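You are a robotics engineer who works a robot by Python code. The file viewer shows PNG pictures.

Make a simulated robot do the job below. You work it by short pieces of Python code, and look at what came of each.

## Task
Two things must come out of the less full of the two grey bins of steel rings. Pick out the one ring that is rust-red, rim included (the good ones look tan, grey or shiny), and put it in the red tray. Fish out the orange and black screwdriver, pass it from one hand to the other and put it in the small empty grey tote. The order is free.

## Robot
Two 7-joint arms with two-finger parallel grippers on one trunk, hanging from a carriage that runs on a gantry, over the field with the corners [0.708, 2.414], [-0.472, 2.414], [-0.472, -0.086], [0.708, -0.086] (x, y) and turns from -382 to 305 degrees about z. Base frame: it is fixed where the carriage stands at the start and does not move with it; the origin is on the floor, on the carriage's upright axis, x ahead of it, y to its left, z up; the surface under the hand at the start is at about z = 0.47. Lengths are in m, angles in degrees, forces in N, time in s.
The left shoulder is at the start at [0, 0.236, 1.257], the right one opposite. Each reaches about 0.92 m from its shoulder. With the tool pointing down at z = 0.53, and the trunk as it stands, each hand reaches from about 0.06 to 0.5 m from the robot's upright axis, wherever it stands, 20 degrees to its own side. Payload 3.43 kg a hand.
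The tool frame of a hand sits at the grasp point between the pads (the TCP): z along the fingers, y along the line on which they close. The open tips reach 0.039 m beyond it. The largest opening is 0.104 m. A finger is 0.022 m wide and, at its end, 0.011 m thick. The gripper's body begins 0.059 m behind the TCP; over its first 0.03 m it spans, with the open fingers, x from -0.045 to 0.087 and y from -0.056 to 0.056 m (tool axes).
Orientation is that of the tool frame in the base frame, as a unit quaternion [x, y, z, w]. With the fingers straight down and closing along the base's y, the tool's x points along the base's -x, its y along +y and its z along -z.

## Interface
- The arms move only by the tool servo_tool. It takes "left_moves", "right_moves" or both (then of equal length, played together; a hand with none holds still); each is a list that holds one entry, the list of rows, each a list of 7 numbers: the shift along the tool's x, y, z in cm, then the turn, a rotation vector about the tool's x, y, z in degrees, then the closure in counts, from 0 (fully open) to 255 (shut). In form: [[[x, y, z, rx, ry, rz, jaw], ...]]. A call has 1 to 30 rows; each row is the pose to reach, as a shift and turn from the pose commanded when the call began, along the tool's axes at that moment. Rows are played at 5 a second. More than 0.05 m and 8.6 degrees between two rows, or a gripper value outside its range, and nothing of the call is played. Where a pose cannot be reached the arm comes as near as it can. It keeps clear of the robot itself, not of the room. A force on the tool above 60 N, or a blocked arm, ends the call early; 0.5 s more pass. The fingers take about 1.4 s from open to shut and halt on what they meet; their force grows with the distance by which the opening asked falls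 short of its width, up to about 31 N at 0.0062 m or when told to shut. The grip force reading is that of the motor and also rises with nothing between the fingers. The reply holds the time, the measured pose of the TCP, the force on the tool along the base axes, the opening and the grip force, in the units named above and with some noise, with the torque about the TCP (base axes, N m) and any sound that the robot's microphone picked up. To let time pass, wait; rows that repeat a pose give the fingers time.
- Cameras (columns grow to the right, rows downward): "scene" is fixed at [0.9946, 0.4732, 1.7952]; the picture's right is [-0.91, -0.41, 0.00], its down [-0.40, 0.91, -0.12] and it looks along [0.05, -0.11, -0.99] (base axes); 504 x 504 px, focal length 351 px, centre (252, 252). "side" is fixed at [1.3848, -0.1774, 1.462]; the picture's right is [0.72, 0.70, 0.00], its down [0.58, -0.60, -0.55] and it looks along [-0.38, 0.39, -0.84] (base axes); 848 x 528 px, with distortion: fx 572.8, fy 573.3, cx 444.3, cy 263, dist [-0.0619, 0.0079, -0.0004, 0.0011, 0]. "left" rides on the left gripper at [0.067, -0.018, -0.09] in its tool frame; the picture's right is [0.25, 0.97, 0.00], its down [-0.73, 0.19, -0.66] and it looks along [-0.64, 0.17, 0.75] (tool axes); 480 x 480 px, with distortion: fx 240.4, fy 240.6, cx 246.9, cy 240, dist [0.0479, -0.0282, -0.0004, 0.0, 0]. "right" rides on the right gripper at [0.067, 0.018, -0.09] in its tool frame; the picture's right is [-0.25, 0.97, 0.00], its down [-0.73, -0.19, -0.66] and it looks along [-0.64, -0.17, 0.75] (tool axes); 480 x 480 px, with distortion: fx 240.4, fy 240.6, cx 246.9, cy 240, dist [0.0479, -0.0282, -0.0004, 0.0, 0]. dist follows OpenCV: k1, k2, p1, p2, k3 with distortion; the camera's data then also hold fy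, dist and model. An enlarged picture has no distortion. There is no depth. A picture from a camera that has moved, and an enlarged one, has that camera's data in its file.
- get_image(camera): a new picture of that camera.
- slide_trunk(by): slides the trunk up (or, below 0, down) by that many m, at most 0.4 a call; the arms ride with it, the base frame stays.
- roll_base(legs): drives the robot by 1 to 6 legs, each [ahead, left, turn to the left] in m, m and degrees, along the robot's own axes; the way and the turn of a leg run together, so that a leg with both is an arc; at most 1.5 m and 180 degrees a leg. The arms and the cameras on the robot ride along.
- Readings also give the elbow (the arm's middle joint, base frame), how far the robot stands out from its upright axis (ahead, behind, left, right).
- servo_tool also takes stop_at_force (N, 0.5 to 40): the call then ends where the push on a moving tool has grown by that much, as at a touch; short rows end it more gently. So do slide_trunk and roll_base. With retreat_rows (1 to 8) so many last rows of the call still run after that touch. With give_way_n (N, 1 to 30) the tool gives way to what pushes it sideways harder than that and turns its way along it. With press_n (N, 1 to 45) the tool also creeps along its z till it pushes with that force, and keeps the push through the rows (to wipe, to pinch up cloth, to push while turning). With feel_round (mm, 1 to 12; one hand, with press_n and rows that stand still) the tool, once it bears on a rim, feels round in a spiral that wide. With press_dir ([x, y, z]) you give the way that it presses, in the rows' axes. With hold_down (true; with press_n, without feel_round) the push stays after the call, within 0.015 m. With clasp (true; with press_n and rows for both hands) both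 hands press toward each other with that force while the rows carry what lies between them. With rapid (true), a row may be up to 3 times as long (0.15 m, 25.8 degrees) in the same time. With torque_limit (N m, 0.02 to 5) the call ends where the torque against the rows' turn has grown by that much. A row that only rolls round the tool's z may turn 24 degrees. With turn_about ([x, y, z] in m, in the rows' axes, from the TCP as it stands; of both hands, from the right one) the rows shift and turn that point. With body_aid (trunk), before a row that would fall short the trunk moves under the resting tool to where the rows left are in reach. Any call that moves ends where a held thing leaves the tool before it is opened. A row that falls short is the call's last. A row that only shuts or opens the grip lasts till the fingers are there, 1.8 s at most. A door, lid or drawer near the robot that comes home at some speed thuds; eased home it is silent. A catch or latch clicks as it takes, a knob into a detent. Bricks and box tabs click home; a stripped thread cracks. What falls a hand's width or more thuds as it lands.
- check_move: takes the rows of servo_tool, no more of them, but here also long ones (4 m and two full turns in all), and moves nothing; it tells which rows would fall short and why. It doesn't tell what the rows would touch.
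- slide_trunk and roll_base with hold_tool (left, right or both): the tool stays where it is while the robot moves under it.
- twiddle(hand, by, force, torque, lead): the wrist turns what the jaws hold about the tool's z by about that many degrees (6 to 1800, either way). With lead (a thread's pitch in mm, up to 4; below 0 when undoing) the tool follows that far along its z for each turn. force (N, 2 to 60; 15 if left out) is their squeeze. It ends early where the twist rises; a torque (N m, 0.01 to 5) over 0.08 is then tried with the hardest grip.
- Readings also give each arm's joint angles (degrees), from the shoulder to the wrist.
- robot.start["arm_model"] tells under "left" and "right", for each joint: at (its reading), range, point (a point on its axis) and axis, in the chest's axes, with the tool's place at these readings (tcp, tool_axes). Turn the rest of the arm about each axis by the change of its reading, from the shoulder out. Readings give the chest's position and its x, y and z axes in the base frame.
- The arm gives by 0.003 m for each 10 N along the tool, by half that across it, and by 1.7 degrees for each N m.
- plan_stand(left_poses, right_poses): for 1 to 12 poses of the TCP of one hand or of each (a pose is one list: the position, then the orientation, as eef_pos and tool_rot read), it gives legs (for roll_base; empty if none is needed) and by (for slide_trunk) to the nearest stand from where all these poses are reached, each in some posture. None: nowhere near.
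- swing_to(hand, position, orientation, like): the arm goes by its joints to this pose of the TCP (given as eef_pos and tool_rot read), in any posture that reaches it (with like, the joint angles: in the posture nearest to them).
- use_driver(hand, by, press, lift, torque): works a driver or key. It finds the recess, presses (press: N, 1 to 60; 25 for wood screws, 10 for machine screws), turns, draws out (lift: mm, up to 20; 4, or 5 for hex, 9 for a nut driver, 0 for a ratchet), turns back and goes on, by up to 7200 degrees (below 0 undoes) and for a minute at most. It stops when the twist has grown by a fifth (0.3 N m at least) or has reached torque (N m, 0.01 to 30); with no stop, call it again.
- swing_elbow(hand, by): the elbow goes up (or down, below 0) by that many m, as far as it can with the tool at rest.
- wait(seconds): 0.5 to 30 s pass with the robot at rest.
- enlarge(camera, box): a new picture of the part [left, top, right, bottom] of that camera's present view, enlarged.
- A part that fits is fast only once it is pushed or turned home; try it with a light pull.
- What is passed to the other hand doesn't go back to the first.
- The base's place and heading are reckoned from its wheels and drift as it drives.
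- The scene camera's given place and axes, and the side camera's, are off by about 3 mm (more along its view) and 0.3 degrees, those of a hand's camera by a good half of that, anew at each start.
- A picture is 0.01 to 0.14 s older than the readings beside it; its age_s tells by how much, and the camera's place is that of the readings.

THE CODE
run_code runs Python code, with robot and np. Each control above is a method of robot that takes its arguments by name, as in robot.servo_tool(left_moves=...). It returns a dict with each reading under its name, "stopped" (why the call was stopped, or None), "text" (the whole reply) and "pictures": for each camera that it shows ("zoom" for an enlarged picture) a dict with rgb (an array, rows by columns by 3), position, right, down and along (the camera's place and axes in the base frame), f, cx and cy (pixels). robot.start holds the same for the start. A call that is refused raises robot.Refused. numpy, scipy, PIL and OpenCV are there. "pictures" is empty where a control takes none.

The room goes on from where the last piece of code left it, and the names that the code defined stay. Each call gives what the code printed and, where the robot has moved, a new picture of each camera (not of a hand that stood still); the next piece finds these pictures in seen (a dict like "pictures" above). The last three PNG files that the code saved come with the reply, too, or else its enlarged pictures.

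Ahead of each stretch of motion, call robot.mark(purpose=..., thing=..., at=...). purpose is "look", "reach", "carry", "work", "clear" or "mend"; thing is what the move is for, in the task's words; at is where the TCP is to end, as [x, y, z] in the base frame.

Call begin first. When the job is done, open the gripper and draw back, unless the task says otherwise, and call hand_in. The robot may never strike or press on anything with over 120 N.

Request:
begin()

```text
The code runs in /workdir/runs/start0.
time: 0.0
left_eef_pos: [0.2597, 0.2026, 0.4645]
left_tool_rot: [0.0, 1.0, 0.0, 0.0]
left_contact_force: [0.0, -0.1, -0.6]
left_ft_torque: [-0.01, 0.0, -0.01]
left_grip_width: 0.1041
left_gripper_force: 0.0
left_joint angles: [-7.2, -16.3, 14.3, 54.3, 16.5, -61.3, 23.7]
left_elbow: [-0.0137, 0.2385, 0.9392]
right_eef_pos: [0.4592, -0.1273, 0.5484]
right_tool_rot: [-0.001, 1.0, 0.001, 0.001]
right_contact_force: [0.6, 0.5, -0.1]
right_ft_torque: [-0.03, 0.04, -0.02]
right_grip_width: 0.1041
right_gripper_force: 0.0
right_joint angles: [-13.3, 26.9, -10.9, 46.8, 159.5, 74.0, 172.5]
right_elbow: [0.1522, -0.2003, 0.9665]
trunk travel left (down, up): [-0.27, 0.37]
robot x, y, heading: [0.0005, -0.001, -0.1]
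stands out: [0.509, 0.116, 0.315, 0.321]
chest position: [0.0005, -0.0003, 1.2565]
chest axes: [[1.0, 0.0, 0.0], [0.0, 1.0, 0.0], [0.0, 0.0, 1.0]]
at 0 s; pictures: scene, right, left, side
```

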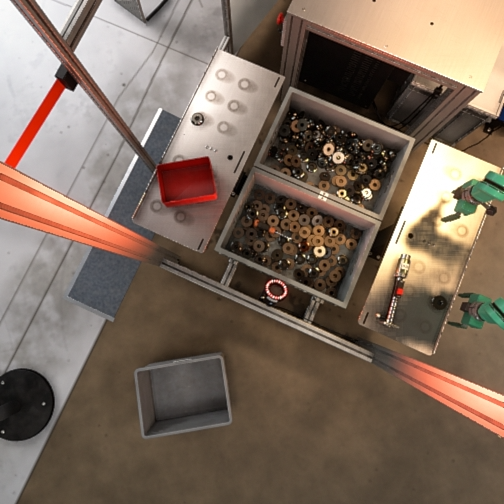

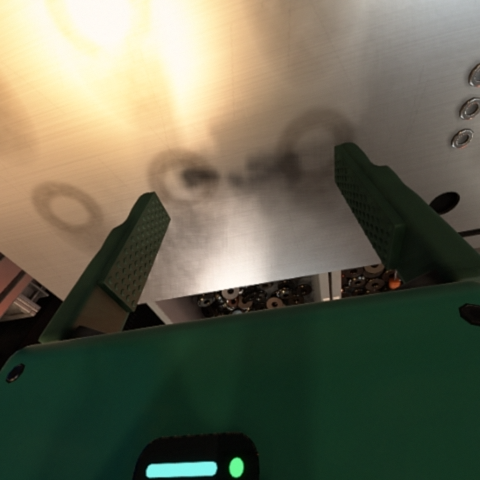

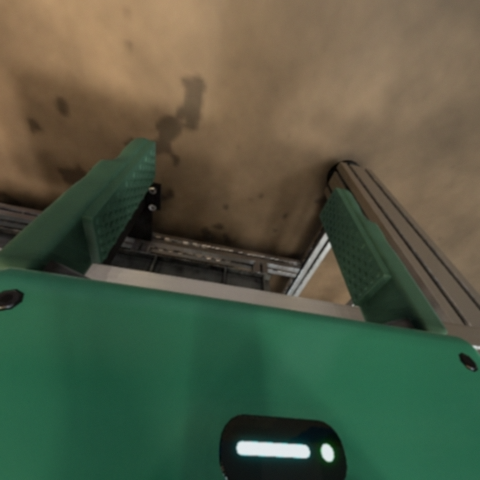

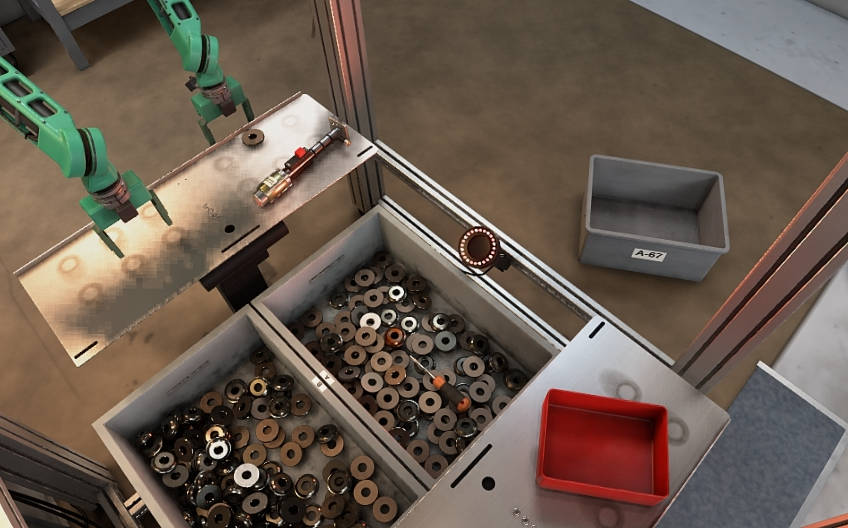

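```python
import json
for k,v in robot.start.items():
    if k not in('pictures','text'): print(k, v)
for c,p in robot.start['pictures'].items():
    print(c,{k:v for k,v in p.items() if k!='rgb'})
from PIL import Image
z1=robot.enlarge(camera='side',box=[330,280,510,460])
z2=robot.enlarge(camera='scene',box=[215,165,385,335])
z3=robot.enlarge(camera='scene',box=[250,80,420,250])
for z in(z1,z2,z3):
    print({k:v for k,v in z['pictures']['zoom'].items() if k!='rgb'}, z['pictures']['zoom']['rgb'].shape)
```

```text
stopped None
time 0.0
left_eef_pos [0.2597, 0.2026, 0.4645]
left_tool_rot [0.0, 1.0, 0.0, 0.0]
left_contact_force [0.0, -0.1, -0.6]
left_ft_torque [-0.01, 0.0, -0.01]
left_grip_width 0.1041
left_gripper_force 0.0
left_joint angles [-7.2, -16.3, 14.3, 54.3, 16.5, -61.3, 23.7]
left_elbow [-0.0137, 0.2385, 0.9392]
right_eef_pos [0.4592, -0.1273, 0.5484]
right_tool_rot [-0.001, 1.0, 0.001, 0.001]
right_contact_force [0.6, 0.5, -0.1]
right_ft_torque [-0.03, 0.04, -0.02]
right_grip_width 0.1041
right_gripper_force 0.0
right_joint angles [-13.3, 26.9, -10.9, 46.8, 159.5, 74.0, 172.5]
right_elbow [0.1522, -0.2003, 0.9665]
trunk travel left (down, up) [-0.27, 0.37]
robot x, y, heading [0.0005, -0.001, -0.1]
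stands out [0.509, 0.116, 0.315, 0.321]
chest position [0.0005, -0.0003, 1.2565]
chest axes [[1.0, 0.0, 0.0], [0.0, 1.0, 0.0], [0.0, 0.0, 1.0]]
arm_model {'left': {'at': [-7.23, -16.28, 14.31, 54.34, 16.5, -61.26, 23.73], 'range': [[-107.0, 107.0], [-66.0, 124.0], [-26.0, 95.0], [2.0, 147.0], [-164.0, 164.0], [-164.0, 164.0], [-172.0, 172.0]], 'point': [[0.0, 0.2359, 0.1028], [0.0, 0.2359, 0.0], [-0.045, 0.2416, -0.1552], [-0.0133, 0.2376, -0.3181], [0.0587, 0.2285, -0.4214], [0.2599, 0.2029, -0.5777], [0.26, 0.2029, -0.6477]], 'axis': [[0.0, 0.0, 1.0], [-0.1259, -0.992, 0.0], [-0.1259, -0.992, 0.0], [-0.1259, -0.992, 0.0], [-0.7857, 0.0997, 0.6105], [-0.3486, -0.7927, 0.5002], [-0.0003, 0.0002, 1.0]], 'slides': [False, False, False, False, False, False, False], 'tcp': [0.26, 0.2029, -0.7922], 'tool_axes': [[-1.0, -0.0001, -0.0003], [-0.0001, 1.0, -0.0002], [0.0003, -0.0002, -1.0]]}, 'right': {'at': [-13.26, 26.93, -10.94, 46.8, 159.47, 73.99, 172.46], 'range': [[-107.0, 107.0], [-66.0, 124.0], [-26.0, 95.0], [2.0, 147.0], [-164.0, 164.0], [-164.0, 164.0], [-172.0, 172.0]], 'point': [[0.0, -0.2359, 0.1028], [0.0, -0.2359, 0.0], [0.0713, -0.2191, -0.1442], [0.1497, -0.2006, -0.2893], [0.2374, -0.18, -0.3777], [0.459, -0.1277, -0.4948], [0.459, -0.1276, -0.5648]], 'axis': [[0.0, 0.0, -1.0], [0.2294, -0.9733, 0.0], [0.2294, -0.9733, 0.0], [0.2294, -0.9733, 0.0], [0.8656, 0.204, -0.4573], [0.1118, 0.8595, -0.4988], [-0.0007, 0.0017, -1.0]], 'slides': [False, False, False, False, False, False, False], 'tcp': [0.4589, -0.1274, -0.7093], 'tool_axes': [[-1.0, -0.0018, 0.0007], [-0.0018, 1.0, 0.0017], [-0.0007, 0.0017, -1.0]]}}
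scene {'position': array([0.9946, 0.4732, 1.7952]), 'right': array([-0.914 , -0.4057,  0.    ]), 'down': array([-0.4029,  0.9076, -0.1181]), 'along': array([ 0.0479, -0.108 , -0.993 ]), 'f': 351.3, 'cx': 252.0, 'cy': 252.0, 'age_s': 0.106}
right {'position': array([ 0.3918, -0.1105,  0.638 ]), 'right': array([0.2516, 0.9679, 0.001 ]), 'down': array([ 0.7296, -0.1903,  0.6568]), 'along': array([ 0.6359, -0.1645, -0.7541]), 'f': 240.4, 'cx': 246.9, 'cy': 240.0, 'fy': 240.6, 'dist': array([ 0.0479, -0.0282, -0.0004,  0.    ,  0.    ]), 'model': 'radial', 'age_s': 0.104}
left {'position': array([0.1935, 0.1861, 0.5533]), 'right': array([-0.2529,  0.9675, -0.0017]), 'down': array([0.7285, 0.1916, 0.6576]), 'along': array([ 0.6366,  0.165 , -0.7534]), 'f': 240.4, 'cx': 246.9, 'cy': 240.0, 'fy': 240.6, 'dist': array([ 0.0479, -0.0282, -0.0004,  0.    ,  0.    ]), 'model': 'radial', 'age_s': 0.115}
side {'position': array([ 1.3848, -0.1774,  1.462 ]), 'right': array([0.7161, 0.698 , 0.    ]), 'down': array([ 0.5847, -0.5999, -0.5461]), 'along': array([-0.3811,  0.3911, -0.8377]), 'f': 572.8, 'cx': 444.3, 'cy': 263.0, 'fy': 573.3, 'dist': array([-0.0619,  0.0079, -0.0004,  0.0011,  0.    ]), 'model': 'radial', 'age_s': 0.099}
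{'position': array([ 1.3848, -0.1774,  1.462 ]), 'right': array([0.7161, 0.698 , 0.    ]), 'down': array([ 0.5847, -0.5999, -0.5461]), 'along': array([-0.3811,  0.3911, -0.8377]), 'f': 1658.3, 'cx': 495.6, 'cy': -49.2, 'age_s': 0.099} (527, 848, 3)
{'position': array([0.9946, 0.4732, 1.7952]), 'right': array([-0.914 , -0.4057,  0.    ]), 'down': array([-0.4029,  0.9076, -0.1181]), 'along': array([ 0.0479, -0.108 , -0.993 ]), 'f': 1041.6, 'cx': 109.7, 'cy': 257.9, 'age_s': 0.106} (504, 504, 3)
{'position': array([0.9946, 0.4732, 1.7952]), 'right': array([-0.914 , -0.4057,  0.    ]), 'down': array([-0.4029,  0.9076, -0.1181]), 'along': array([ 0.0479, -0.108 , -0.993 ]), 'f': 1041.6, 'cx': 5.9, 'cy': 509.9, 'age_s': 0.106} (504, 504, 3)
at 0 s; pictures: 002_zoom.png, 003_zoom.png, 004_zoom.png
```

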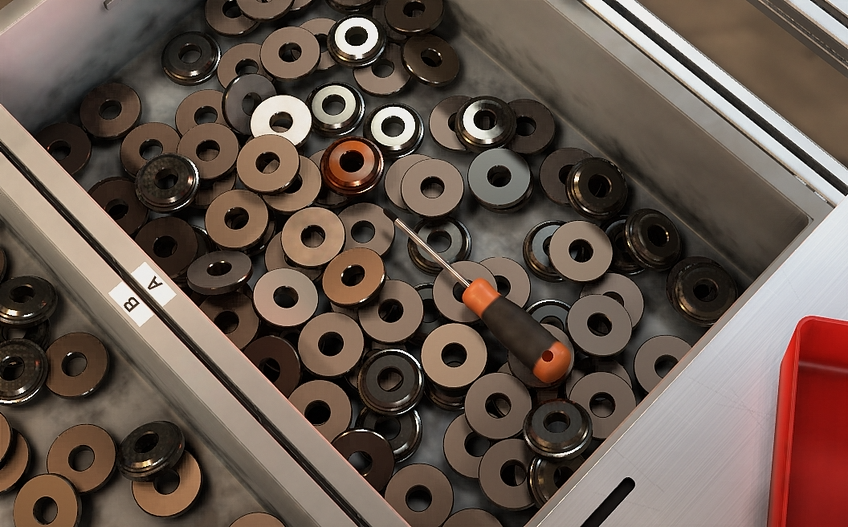

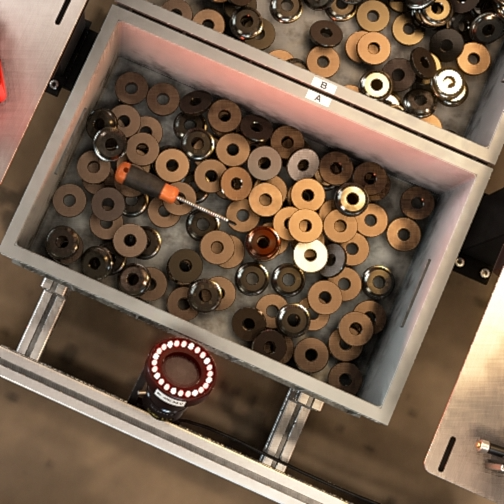

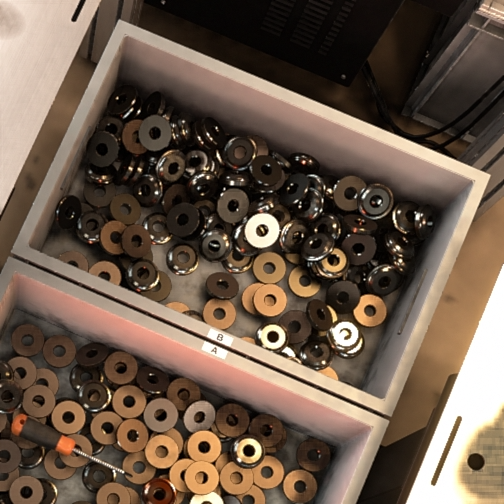

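```python
import cv2
from scipy.spatial.transform import Rotation as Rot
np.set_printoptions(precision=4,suppress=True)
def ray(p,u,v):
    f=p['f'];fy=p.get('fy',f)
    if 'dist' in p and p['dist'] is not None:
        K=np.array([[f,0,p['cx']],[0,fy,p['cy']],[0,0,1.]])
        x,y=cv2.undistortPoints(np.array([[[u,v]]],float),K,np.array(p['dist'],float))[0,0]
    else:
        x,y=(u-p['cx'])/f,(v-p['cy'])/fy
    d=x*np.array(p['right'])+y*np.array(p['down'])+np.array(p['along'])
    return np.array(p['position'],float),d/np.linalg.norm(d)
def proj(p,X):
    X=np.atleast_2d(X)-p['position']
    c=np.c_[X@p['right'],X@p['down'],X@p['along']]
    f=p['f'];fy=p.get('fy',f)
    K=np.array([[f,0,p['cx']],[0,fy,p['cy']],[0,0,1.]])
    d=np.array(p['dist'],float) if p.get('dist') is not None else np.zeros(5)
    return cv2.projectPoints(c.reshape(-1,1,3),np.zeros(3),np.zeros(3),K,d)[0].reshape(-1,2)
def tri(*obs):
    A=np.zeros((3,3));b=np.zeros(3);rs=[]
    for p,u,v in obs:
        o,d=ray(p,u,v);M=np.eye(3)-np.outer(d,d);A+=M;b+=M@o;rs.append((o,M))
    X=np.linalg.solve(A,b)
    return X,[round(float(np.linalg.norm(M@(X-o))),4) for o,M in rs]
def onz(p,u,v,z):
    o,d=ray(p,u,v);return o+d*(z-o[2])/d[2]
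def Z(cam,box):
    return robot.enlarge(camera=cam,box=box)['pictures']['zoom']
def save(p,name,s=1):
    im=Image.fromarray(p['rgb'] if isinstance(p,dict) else p)
    if s!=1: im=im.resize((int(im.width*s),int(im.height*s)),Image.LANCZOS)
    im.save(name)
S0=robot.start['pictures']['scene'];D0=robot.start['pictures']['side']
zs=Z('side',[350,315,491,420]); zc=Z('scene',[248,198,332,282])
save(zs,'a.png');save(zc,'b.png',2)
for z in(zs,zc):print({k:v for k,v in z.items() if k!='rgb'})
```

```text
{'position': array([ 1.3848, -0.1774,  1.462 ]), 'right': array([0.7161, 0.698 , 0.    ]), 'down': array([ 0.5847, -0.5999, -0.5461]), 'along': array([-0.3811,  0.3911, -0.8377]), 'f': 2847.5, 'cx': 543.5, 'cy': -258.8, 'age_s': 0.099}
{'position': array([0.9946, 0.4732, 1.7952]), 'right': array([-0.914 , -0.4057,  0.    ]), 'down': array([-0.4029,  0.9076, -0.1181]), 'along': array([ 0.0479, -0.108 , -0.993 ]), 'f': 2108.1, 'cx': 24.0, 'cy': 324.0, 'age_s': 0.106}
at 0 s; pictures: a.png, b.png
```

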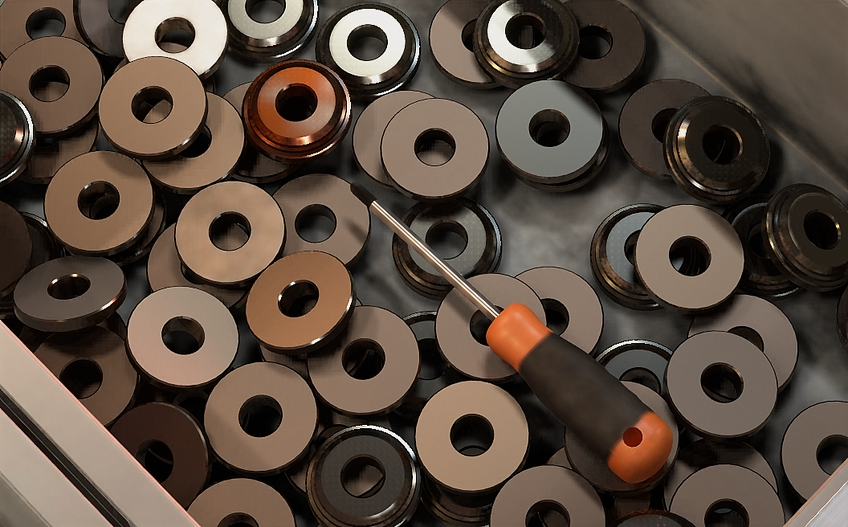

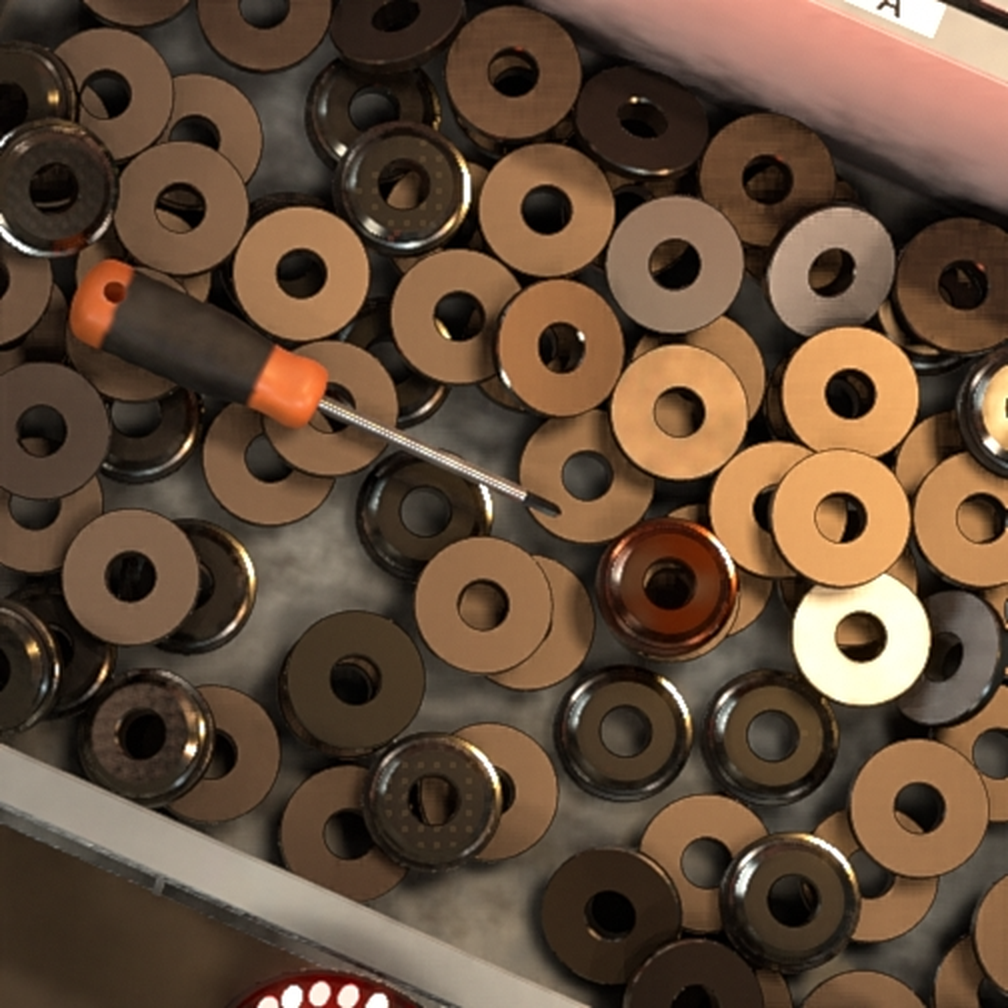

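```python
pts={'ring':((296,101),(668,583)),
'sd_hole':((633,437),(115,291)),
'sd_tip':((352,187),(558,513)),
'sd_neck':((497,315),(322,404)),
'shaft_black':((372,204),(528,497)),
'r1':((434,147),(483,605)),
'r2':((367,42),(625,733)),
'r3':((230,230),(679,411)),
'r4':((298,297),(562,347)),
'r5':((471,433),(301,273)),
'r6':((690,255),(130,576)),
'r7':((315,223),(586,475)),
'r8':((152,104),(841,517)),
'r9':((175,33),(861,637)),
'r10':((447,240),(426,512)),
'r11':((721,382),(42,430)),
'r12':((363,358),(459,316)),
}
for k,(a,b) in pts.items():
    print(k,*tri((zs,*a),(zc,b[0]/2,b[1]/2)))
# furniture
F={'binA_c1':((381,205),(346,308)),'binA_c2':((251,303),(382,222)),'binB_c':((93,425),(414,139)),
'tableR_c1':((304,92),(433,356)),'tableR_c2':((379,150),(361,321)),'tableR_c3':((78,367),(433,140)),
'tray_1':((548,389),(215,157)),'tray_2':((668,404),(218,200)),'tray_3':((669,503),(161,206)),'tray_4':((538,485),(157,164)),
'light':((479,246),(276,290)),'tote1':((592,155),(230,423)),'tote2':((724,173),(142,438)),'tote3':((730,252),(135,368)),'tote4':((583,232),(224,353)),
'tableL':((596,316),(205,252)),'tableL2':((730,416),(132,219)),'label':((323,380),(322,196))}
for k,(a,b) in F.items():
    print(k,*tri((D0,*a),(S0,*b)))
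save(S0,'a.png',2); save(D0,'b.png',2)
```

```text
ring [0.8653 0.1795 0.1893] [0.001, 0.001]
sd_hole [1.105  0.1655 0.2091] [0.0018, 0.0018]
sd_tip [0.9143 0.1698 0.1788] [0.0012, 0.0012]
sd_neck [1.0147 0.1695 0.1896] [0.0011, 0.0011]
shaft_black [0.928  0.1695 0.1809] [0.0018, 0.0018]
r1 [0.9265 0.2139 0.1749] [0.0011, 0.0011]
r2 [0.8554 0.2354 0.161 ] [0.001, 0.001]
r3 [0.8871 0.1135 0.1762] [0.0015, 0.0015]
r4 [0.9391 0.1108 0.1856] [0.0016, 0.0016]
r5 [1.0432 0.1231 0.1777] [0.0013, 0.0013]
r6 [1.0561 0.2594 0.1773] [0.0013, 0.0013]
r7 [0.9093 0.1484 0.1625] [0.0011, 0.0011]
r8 [0.8147 0.1289 0.188 ] [0.0015, 0.0015]
r9 [0.788  0.1663 0.1758] [0.0013, 0.0013]
r10 [0.9612 0.1873 0.1614] [0.0017, 0.0017]
r11 [1.1104 0.2215 0.1809] [0.0014, 0.0014]
r12 [0.9802 0.1136 0.1761] [0.0015, 0.0015]
binA_c1 [0.6164 0.3708 0.3122] [0.005, 0.005]
binA_c2 [ 0.6098 -0.0327  0.3047] [0.0042, 0.0042]
binB_c [ 0.6159 -0.439   0.3091] [0.0013, 0.0013]
tableR_c1 [0.2953 0.4122 0.4656] [0.0024, 0.0024]
tableR_c2 [0.5897 0.4049 0.4684] [0.0072, 0.0072]
tableR_c3 [ 0.5839 -0.3742  0.4546] [0.0037, 0.0037]
tray_1 [1.2851 0.1237 0.7079] [0.0045, 0.0045]
tray_2 [1.3299 0.2443 0.6165] [0.0986, 0.0986]
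tray_3 [1.5456 0.2854 0.2454] [0.0163, 0.0163]
tray_4 [1.4261 0.1232 0.5589] [0.0964, 0.0964]
light [0.9131 0.4206 0.3724] [0.0009, 0.0009]
tote1 [0.8515 1.0249 0.1764] [0.0034, 0.0034]
tote2 [1.1803 1.2354 0.1867] [0.0019, 0.0019]
tote3 [1.3368 0.9816 0.1922] [0.0017, 0.0017]
tote4 [1.0035 0.766  0.1758] [0.0013, 0.0013]
tableL [1.2273 0.4037 0.4662] [0.0054, 0.0054]
tableL2 [1.5256 0.4001 0.4843] [0.0003, 0.0003]
label [ 0.8876 -0.0333  0.318 ] [0.0011, 0.0011]
at 0 s; pictures: a.png, b.png
```

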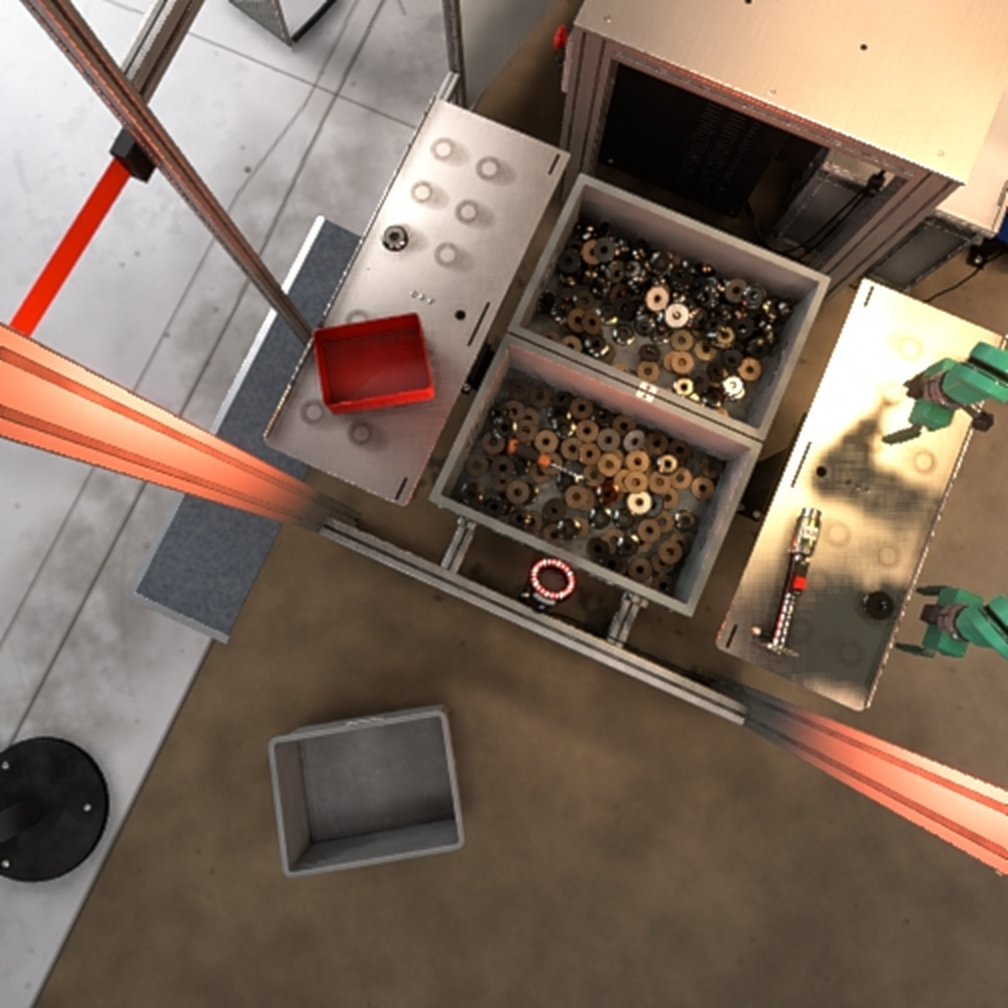

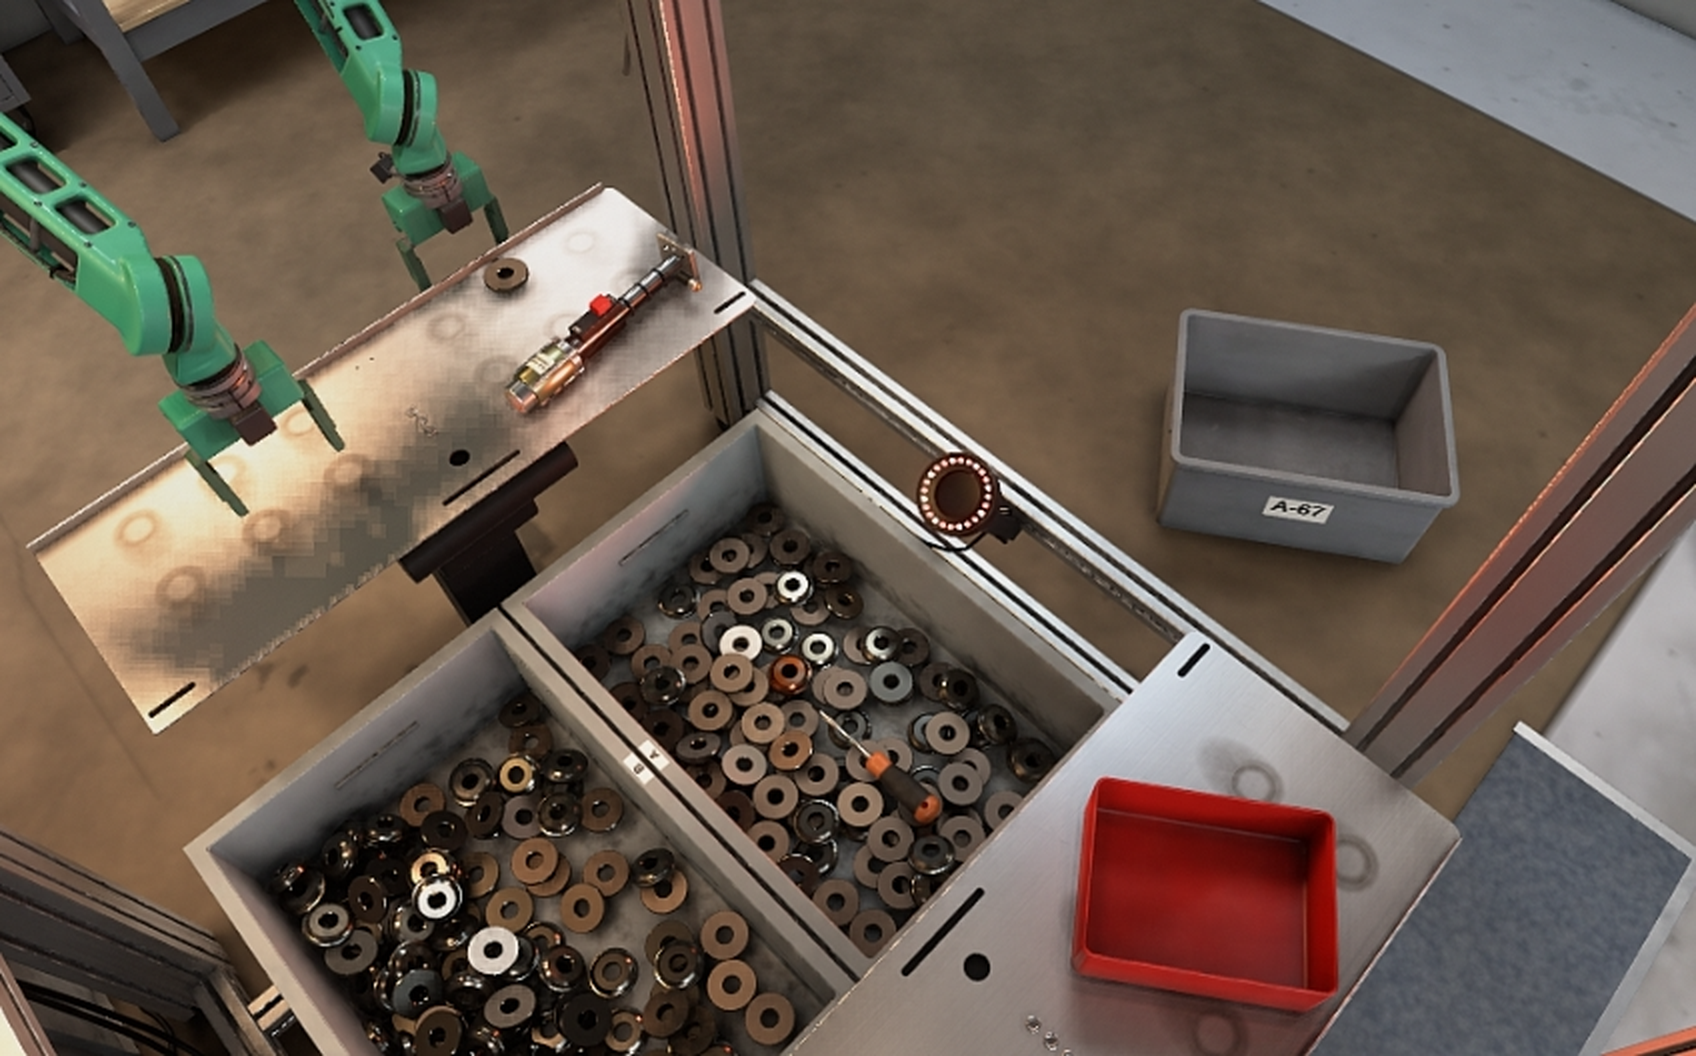

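```python
t1=Z('side',[500,340,740,520]); t2=Z('scene',[140,135,240,235])
save(t1,'a.png');save(t2,'b.png',2)
p1=Z('side',[270,0,560,300]); save(p1,'c.png')
```

```text
at 0 s; pictures: a.png, b.png, c.png
```

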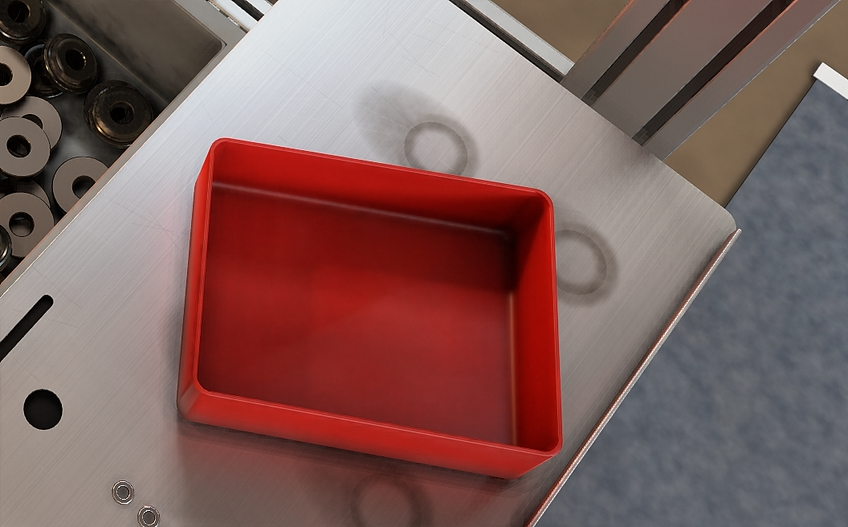

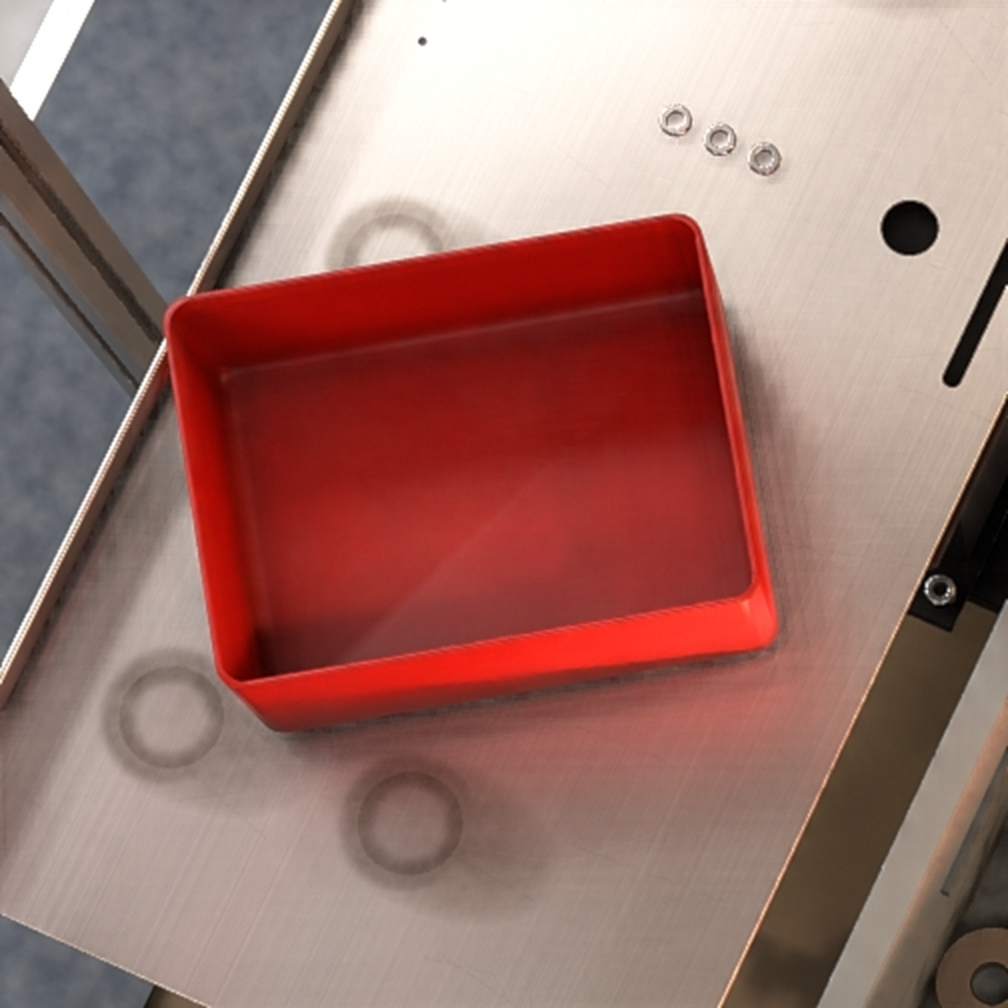

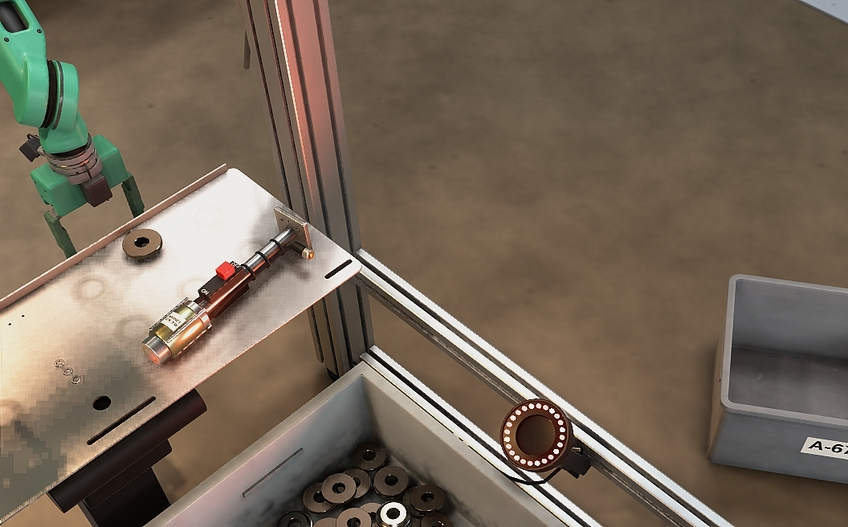

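```python
T={'A':((200,390),(694,218)),'B':((213,141),(750,595)),'C':((549,193),(226,680)),'D':((558,454),(170,303)),'hole':((42,409),(909,228)),'nut':((122,492),(765,158)),'stain':((436,149),(410,822)),'stain2':((572,263),(170,717))}
tr={}
for k,(a,b) in T.items():
    X,e=tri((t1,*a),(t2,b[0]/2,b[1]/2));tr[k]=X;print(k,X,e)
print('tray centre',np.mean([tr[k] for k in 'ABCD'],0))
# posts: vertical lines: intersect the planes
def vline(o1,o2):
    # each: (cam,u,v) a point on the vertical edge
    L=[]
    for p,u,v in(o1,o2):
        o,d=ray(p,u,v);L.append((o[:2],d[:2]))
    t=np.linalg.solve(np.c_[L[0][1],-L[1][1]],L[1][0]-L[0][0]);return L[0][0]+t[0]*L[0][1]
for nm,(a,b) in {'post1 a':((362,50),(504,382)),'post1 b':((313,10),(504,382)),'post1 c':((362,50),(504,438)),'post1 d':((313,10),(504,438)),
  'post2 a':((848,152),(0,163)),'post2 b':((848,275),(0,163)),'post2 c':((848,152),(0,219)),'post2 d':((848,275),(0,219))}.items():
    print(nm,vline((D0,*a),(S0,*b)))
for z in (0.47,0.8,0.9,1.0,1.1):
    print(z,'cab',onz(S0,288,11,z),onz(S0,482,92,z))
print('cab base?',onz(S0,282,88,0.3),onz(S0,415,145,0.3))
for z in (0,0.47,1.0,1.4):print('rod',z,onz(S0,155,168,z),onz(S0,20,0,z))
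for z in (0,0.47,1.0,1.4):print('rod2',z,onz(S0,228,40,z),onz(S0,225,0,z))
save(Z('scene',[260,0,504,170]),'a.png',2)
save(Z('side',[0,330,250,528]),'b.png',1)
save(Z('scene',[0,0,260,260]),'c.png',2)
```

```text
A [1.3504 0.0759 0.537 ] [0.0032, 0.0032]
B [1.269  0.1956 0.5351] [0.0003, 0.0003]
C [1.4289 0.3036 0.543 ] [0.0012, 0.0012]
D [1.5102 0.1839 0.5411] [0.0015, 0.0015]
hole [1.2899 0.0227 0.4674] [0.0014, 0.0014]
nut [1.3528 0.0204 0.4695] [0.0016, 0.0016]
stain [1.3652 0.3155 0.472 ] [0.001, 0.001]
stain2 [1.4675 0.315  0.468 ] [0.0004, 0.0004]
tray centre [1.3896 0.1897 0.5391]
post1 a [0.5457 0.4357]
post1 b [0.405 0.424]
post1 c [0.4157 0.5307]
post1 d [0.1957 0.5525]
post2 a [1.3987 0.4497]
post2 b [1.4909 0.4443]
post2 c [1.4004 0.5267]
post2 d [1.5074 0.5408]
0.47 cab [ 1.3297 -0.6489  0.47  ] [ 0.4768 -0.6372  0.47  ]
0.8 cab [ 1.2463 -0.3695  0.8   ] [ 0.6057 -0.3607  0.8   ]
0.9 cab [ 1.221  -0.2848  0.9   ] [ 0.6448 -0.2769  0.9   ]
1.0 cab [ 1.1957 -0.2001  1.    ] [ 0.6839 -0.1931  1.    ]
1.1 cab [ 1.1704 -0.1155  1.1   ] [ 0.7229 -0.1093  1.1   ]
cab base? [ 1.2464 -0.4297  0.3   ] [ 0.5986 -0.4215  0.3   ]
rod 0 [1.7326 0.0769 0.    ] [ 2.8535 -0.4975  0.    ]
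rod 0.47 [1.5394 0.1806 0.47  ] [ 2.3668 -0.2434  0.47  ]
rod 1.0 [1.3215 0.2976 1.    ] [1.818  0.0432 1.    ]
rod 1.4 [1.1571 0.3859 1.4   ] [1.4038 0.2595 1.4   ]
rod2 0 [ 1.6831 -0.7499  0.    ] [ 1.7993 -0.9654  0.    ]
rod2 0.47 [ 1.5028 -0.4297  0.47  ] [ 1.5887 -0.5888  0.47  ]
rod2 1.0 [ 1.2996 -0.0686  1.    ] [ 1.3511 -0.1641  1.    ]
rod2 1.4 [1.1462 0.2039 1.4   ] [1.1718 0.1565 1.4   ]
at 0 s; pictures: a.png, b.png, c.png
```

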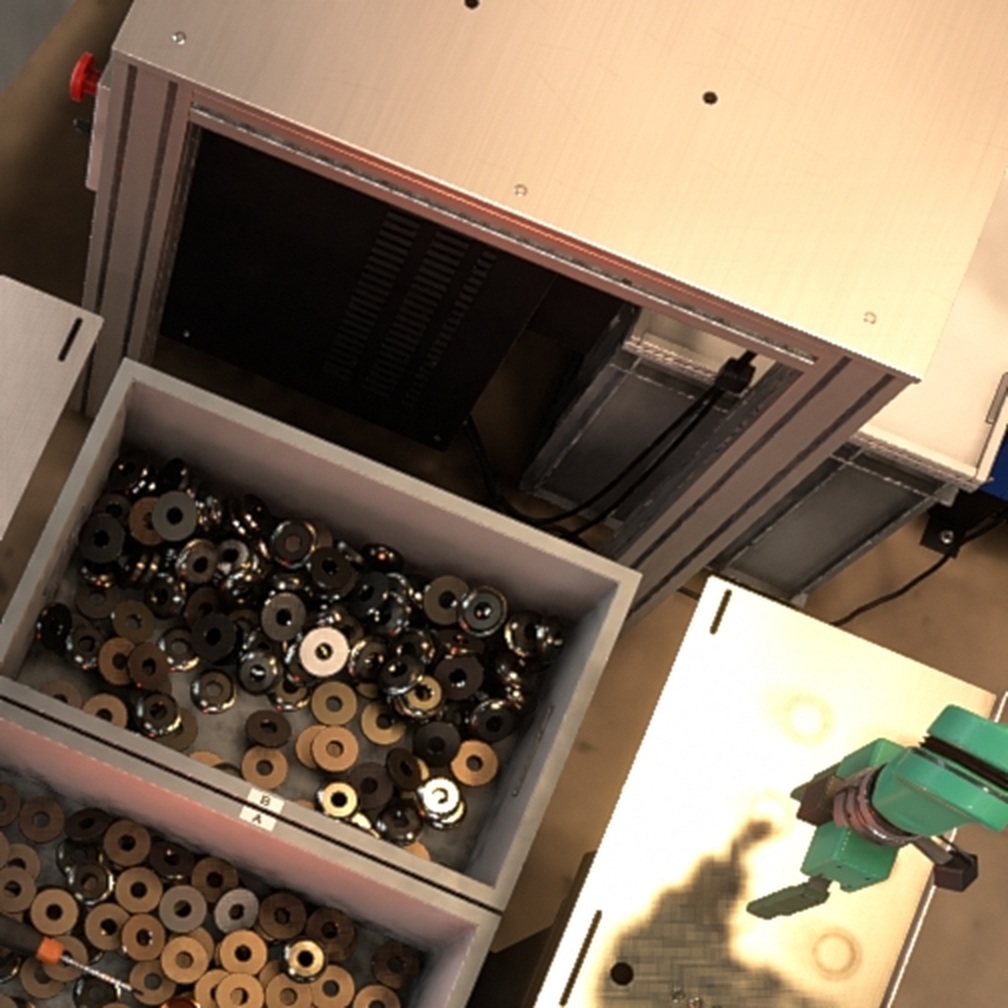

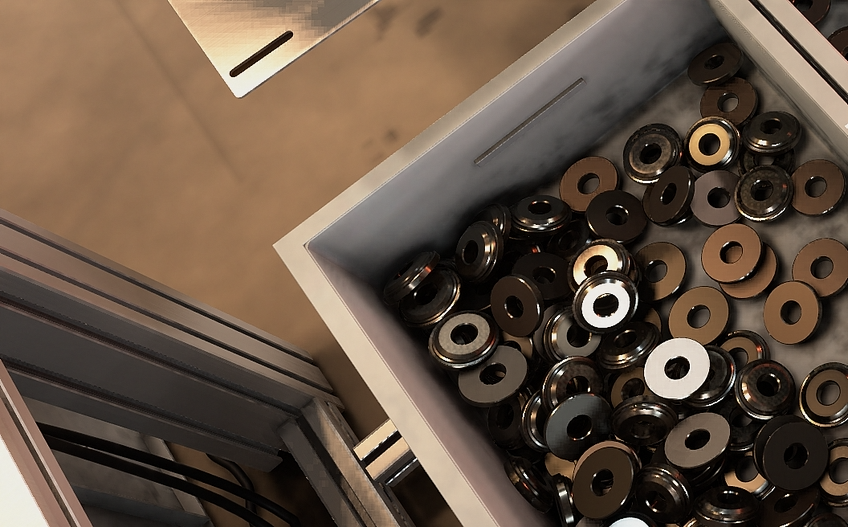

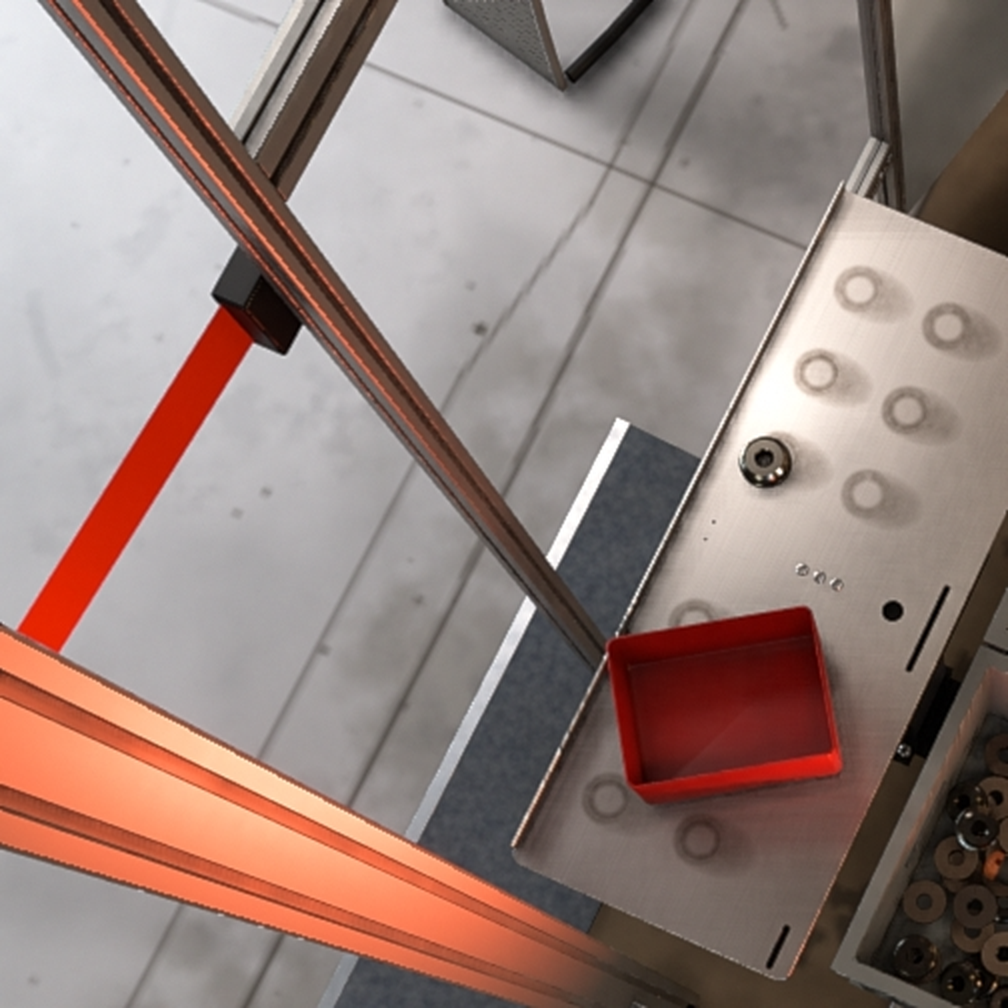

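```python
o1=Z('side',[545,135,775,295]); o2=Z('scene',[125,340,245,460])
save(o1,'a.png');save(o2,'b.png',2)
r1=Z('side',[355,315,435,365]); save(r1,'c.png')
r2=Z('scene',[283,226,325,268])
print('bench leg',onz(D0,82,68,0), onz(D0,10,55,0))
q=[0,1,0,0]
for nm,L,R in [('ring+sd+tray',[[0.865,0.18,0.215]+q,[1.07,0.167,0.21]+q,[1.38,0.19,0.517]+q],None),
 ('tote .045',None,[[1.0,0.99,0.045,-0.707,0.707,0,0]]),('tote .06',None,[[1.0,0.99,0.06,-0.707,0.707,0,0]]),('tote .08',None,[[1.0,0.99,0.08,-0.707,0.707,0,0]]),('tote .1',None,[[1.05,0.99,0.1,-0.707,0.707,0,0]])]:
    try:
        kw={}
        if L:kw['left_poses']=L
        if R:kw['right_poses']=R
        r=robot.plan_stand(**kw);print(nm,r['text'])
    except Exception as e:print(nm,e)
```

```text
bench leg [-1.0047  0.1509  0.    ] [-1.3328 -0.0287  0.    ]
ring+sd+tray legs: [[0.705, 0.075, 0.0], [0.0, 0.0, -60.0]]
by: -0.2
tote .045 legs: None
by: None
tote .06 legs: None
by: None
tote .08 legs: None
by: None
tote .1 legs: None
by: None
at 0 s; pictures: scene, side, a.png, b.png, c.png
```

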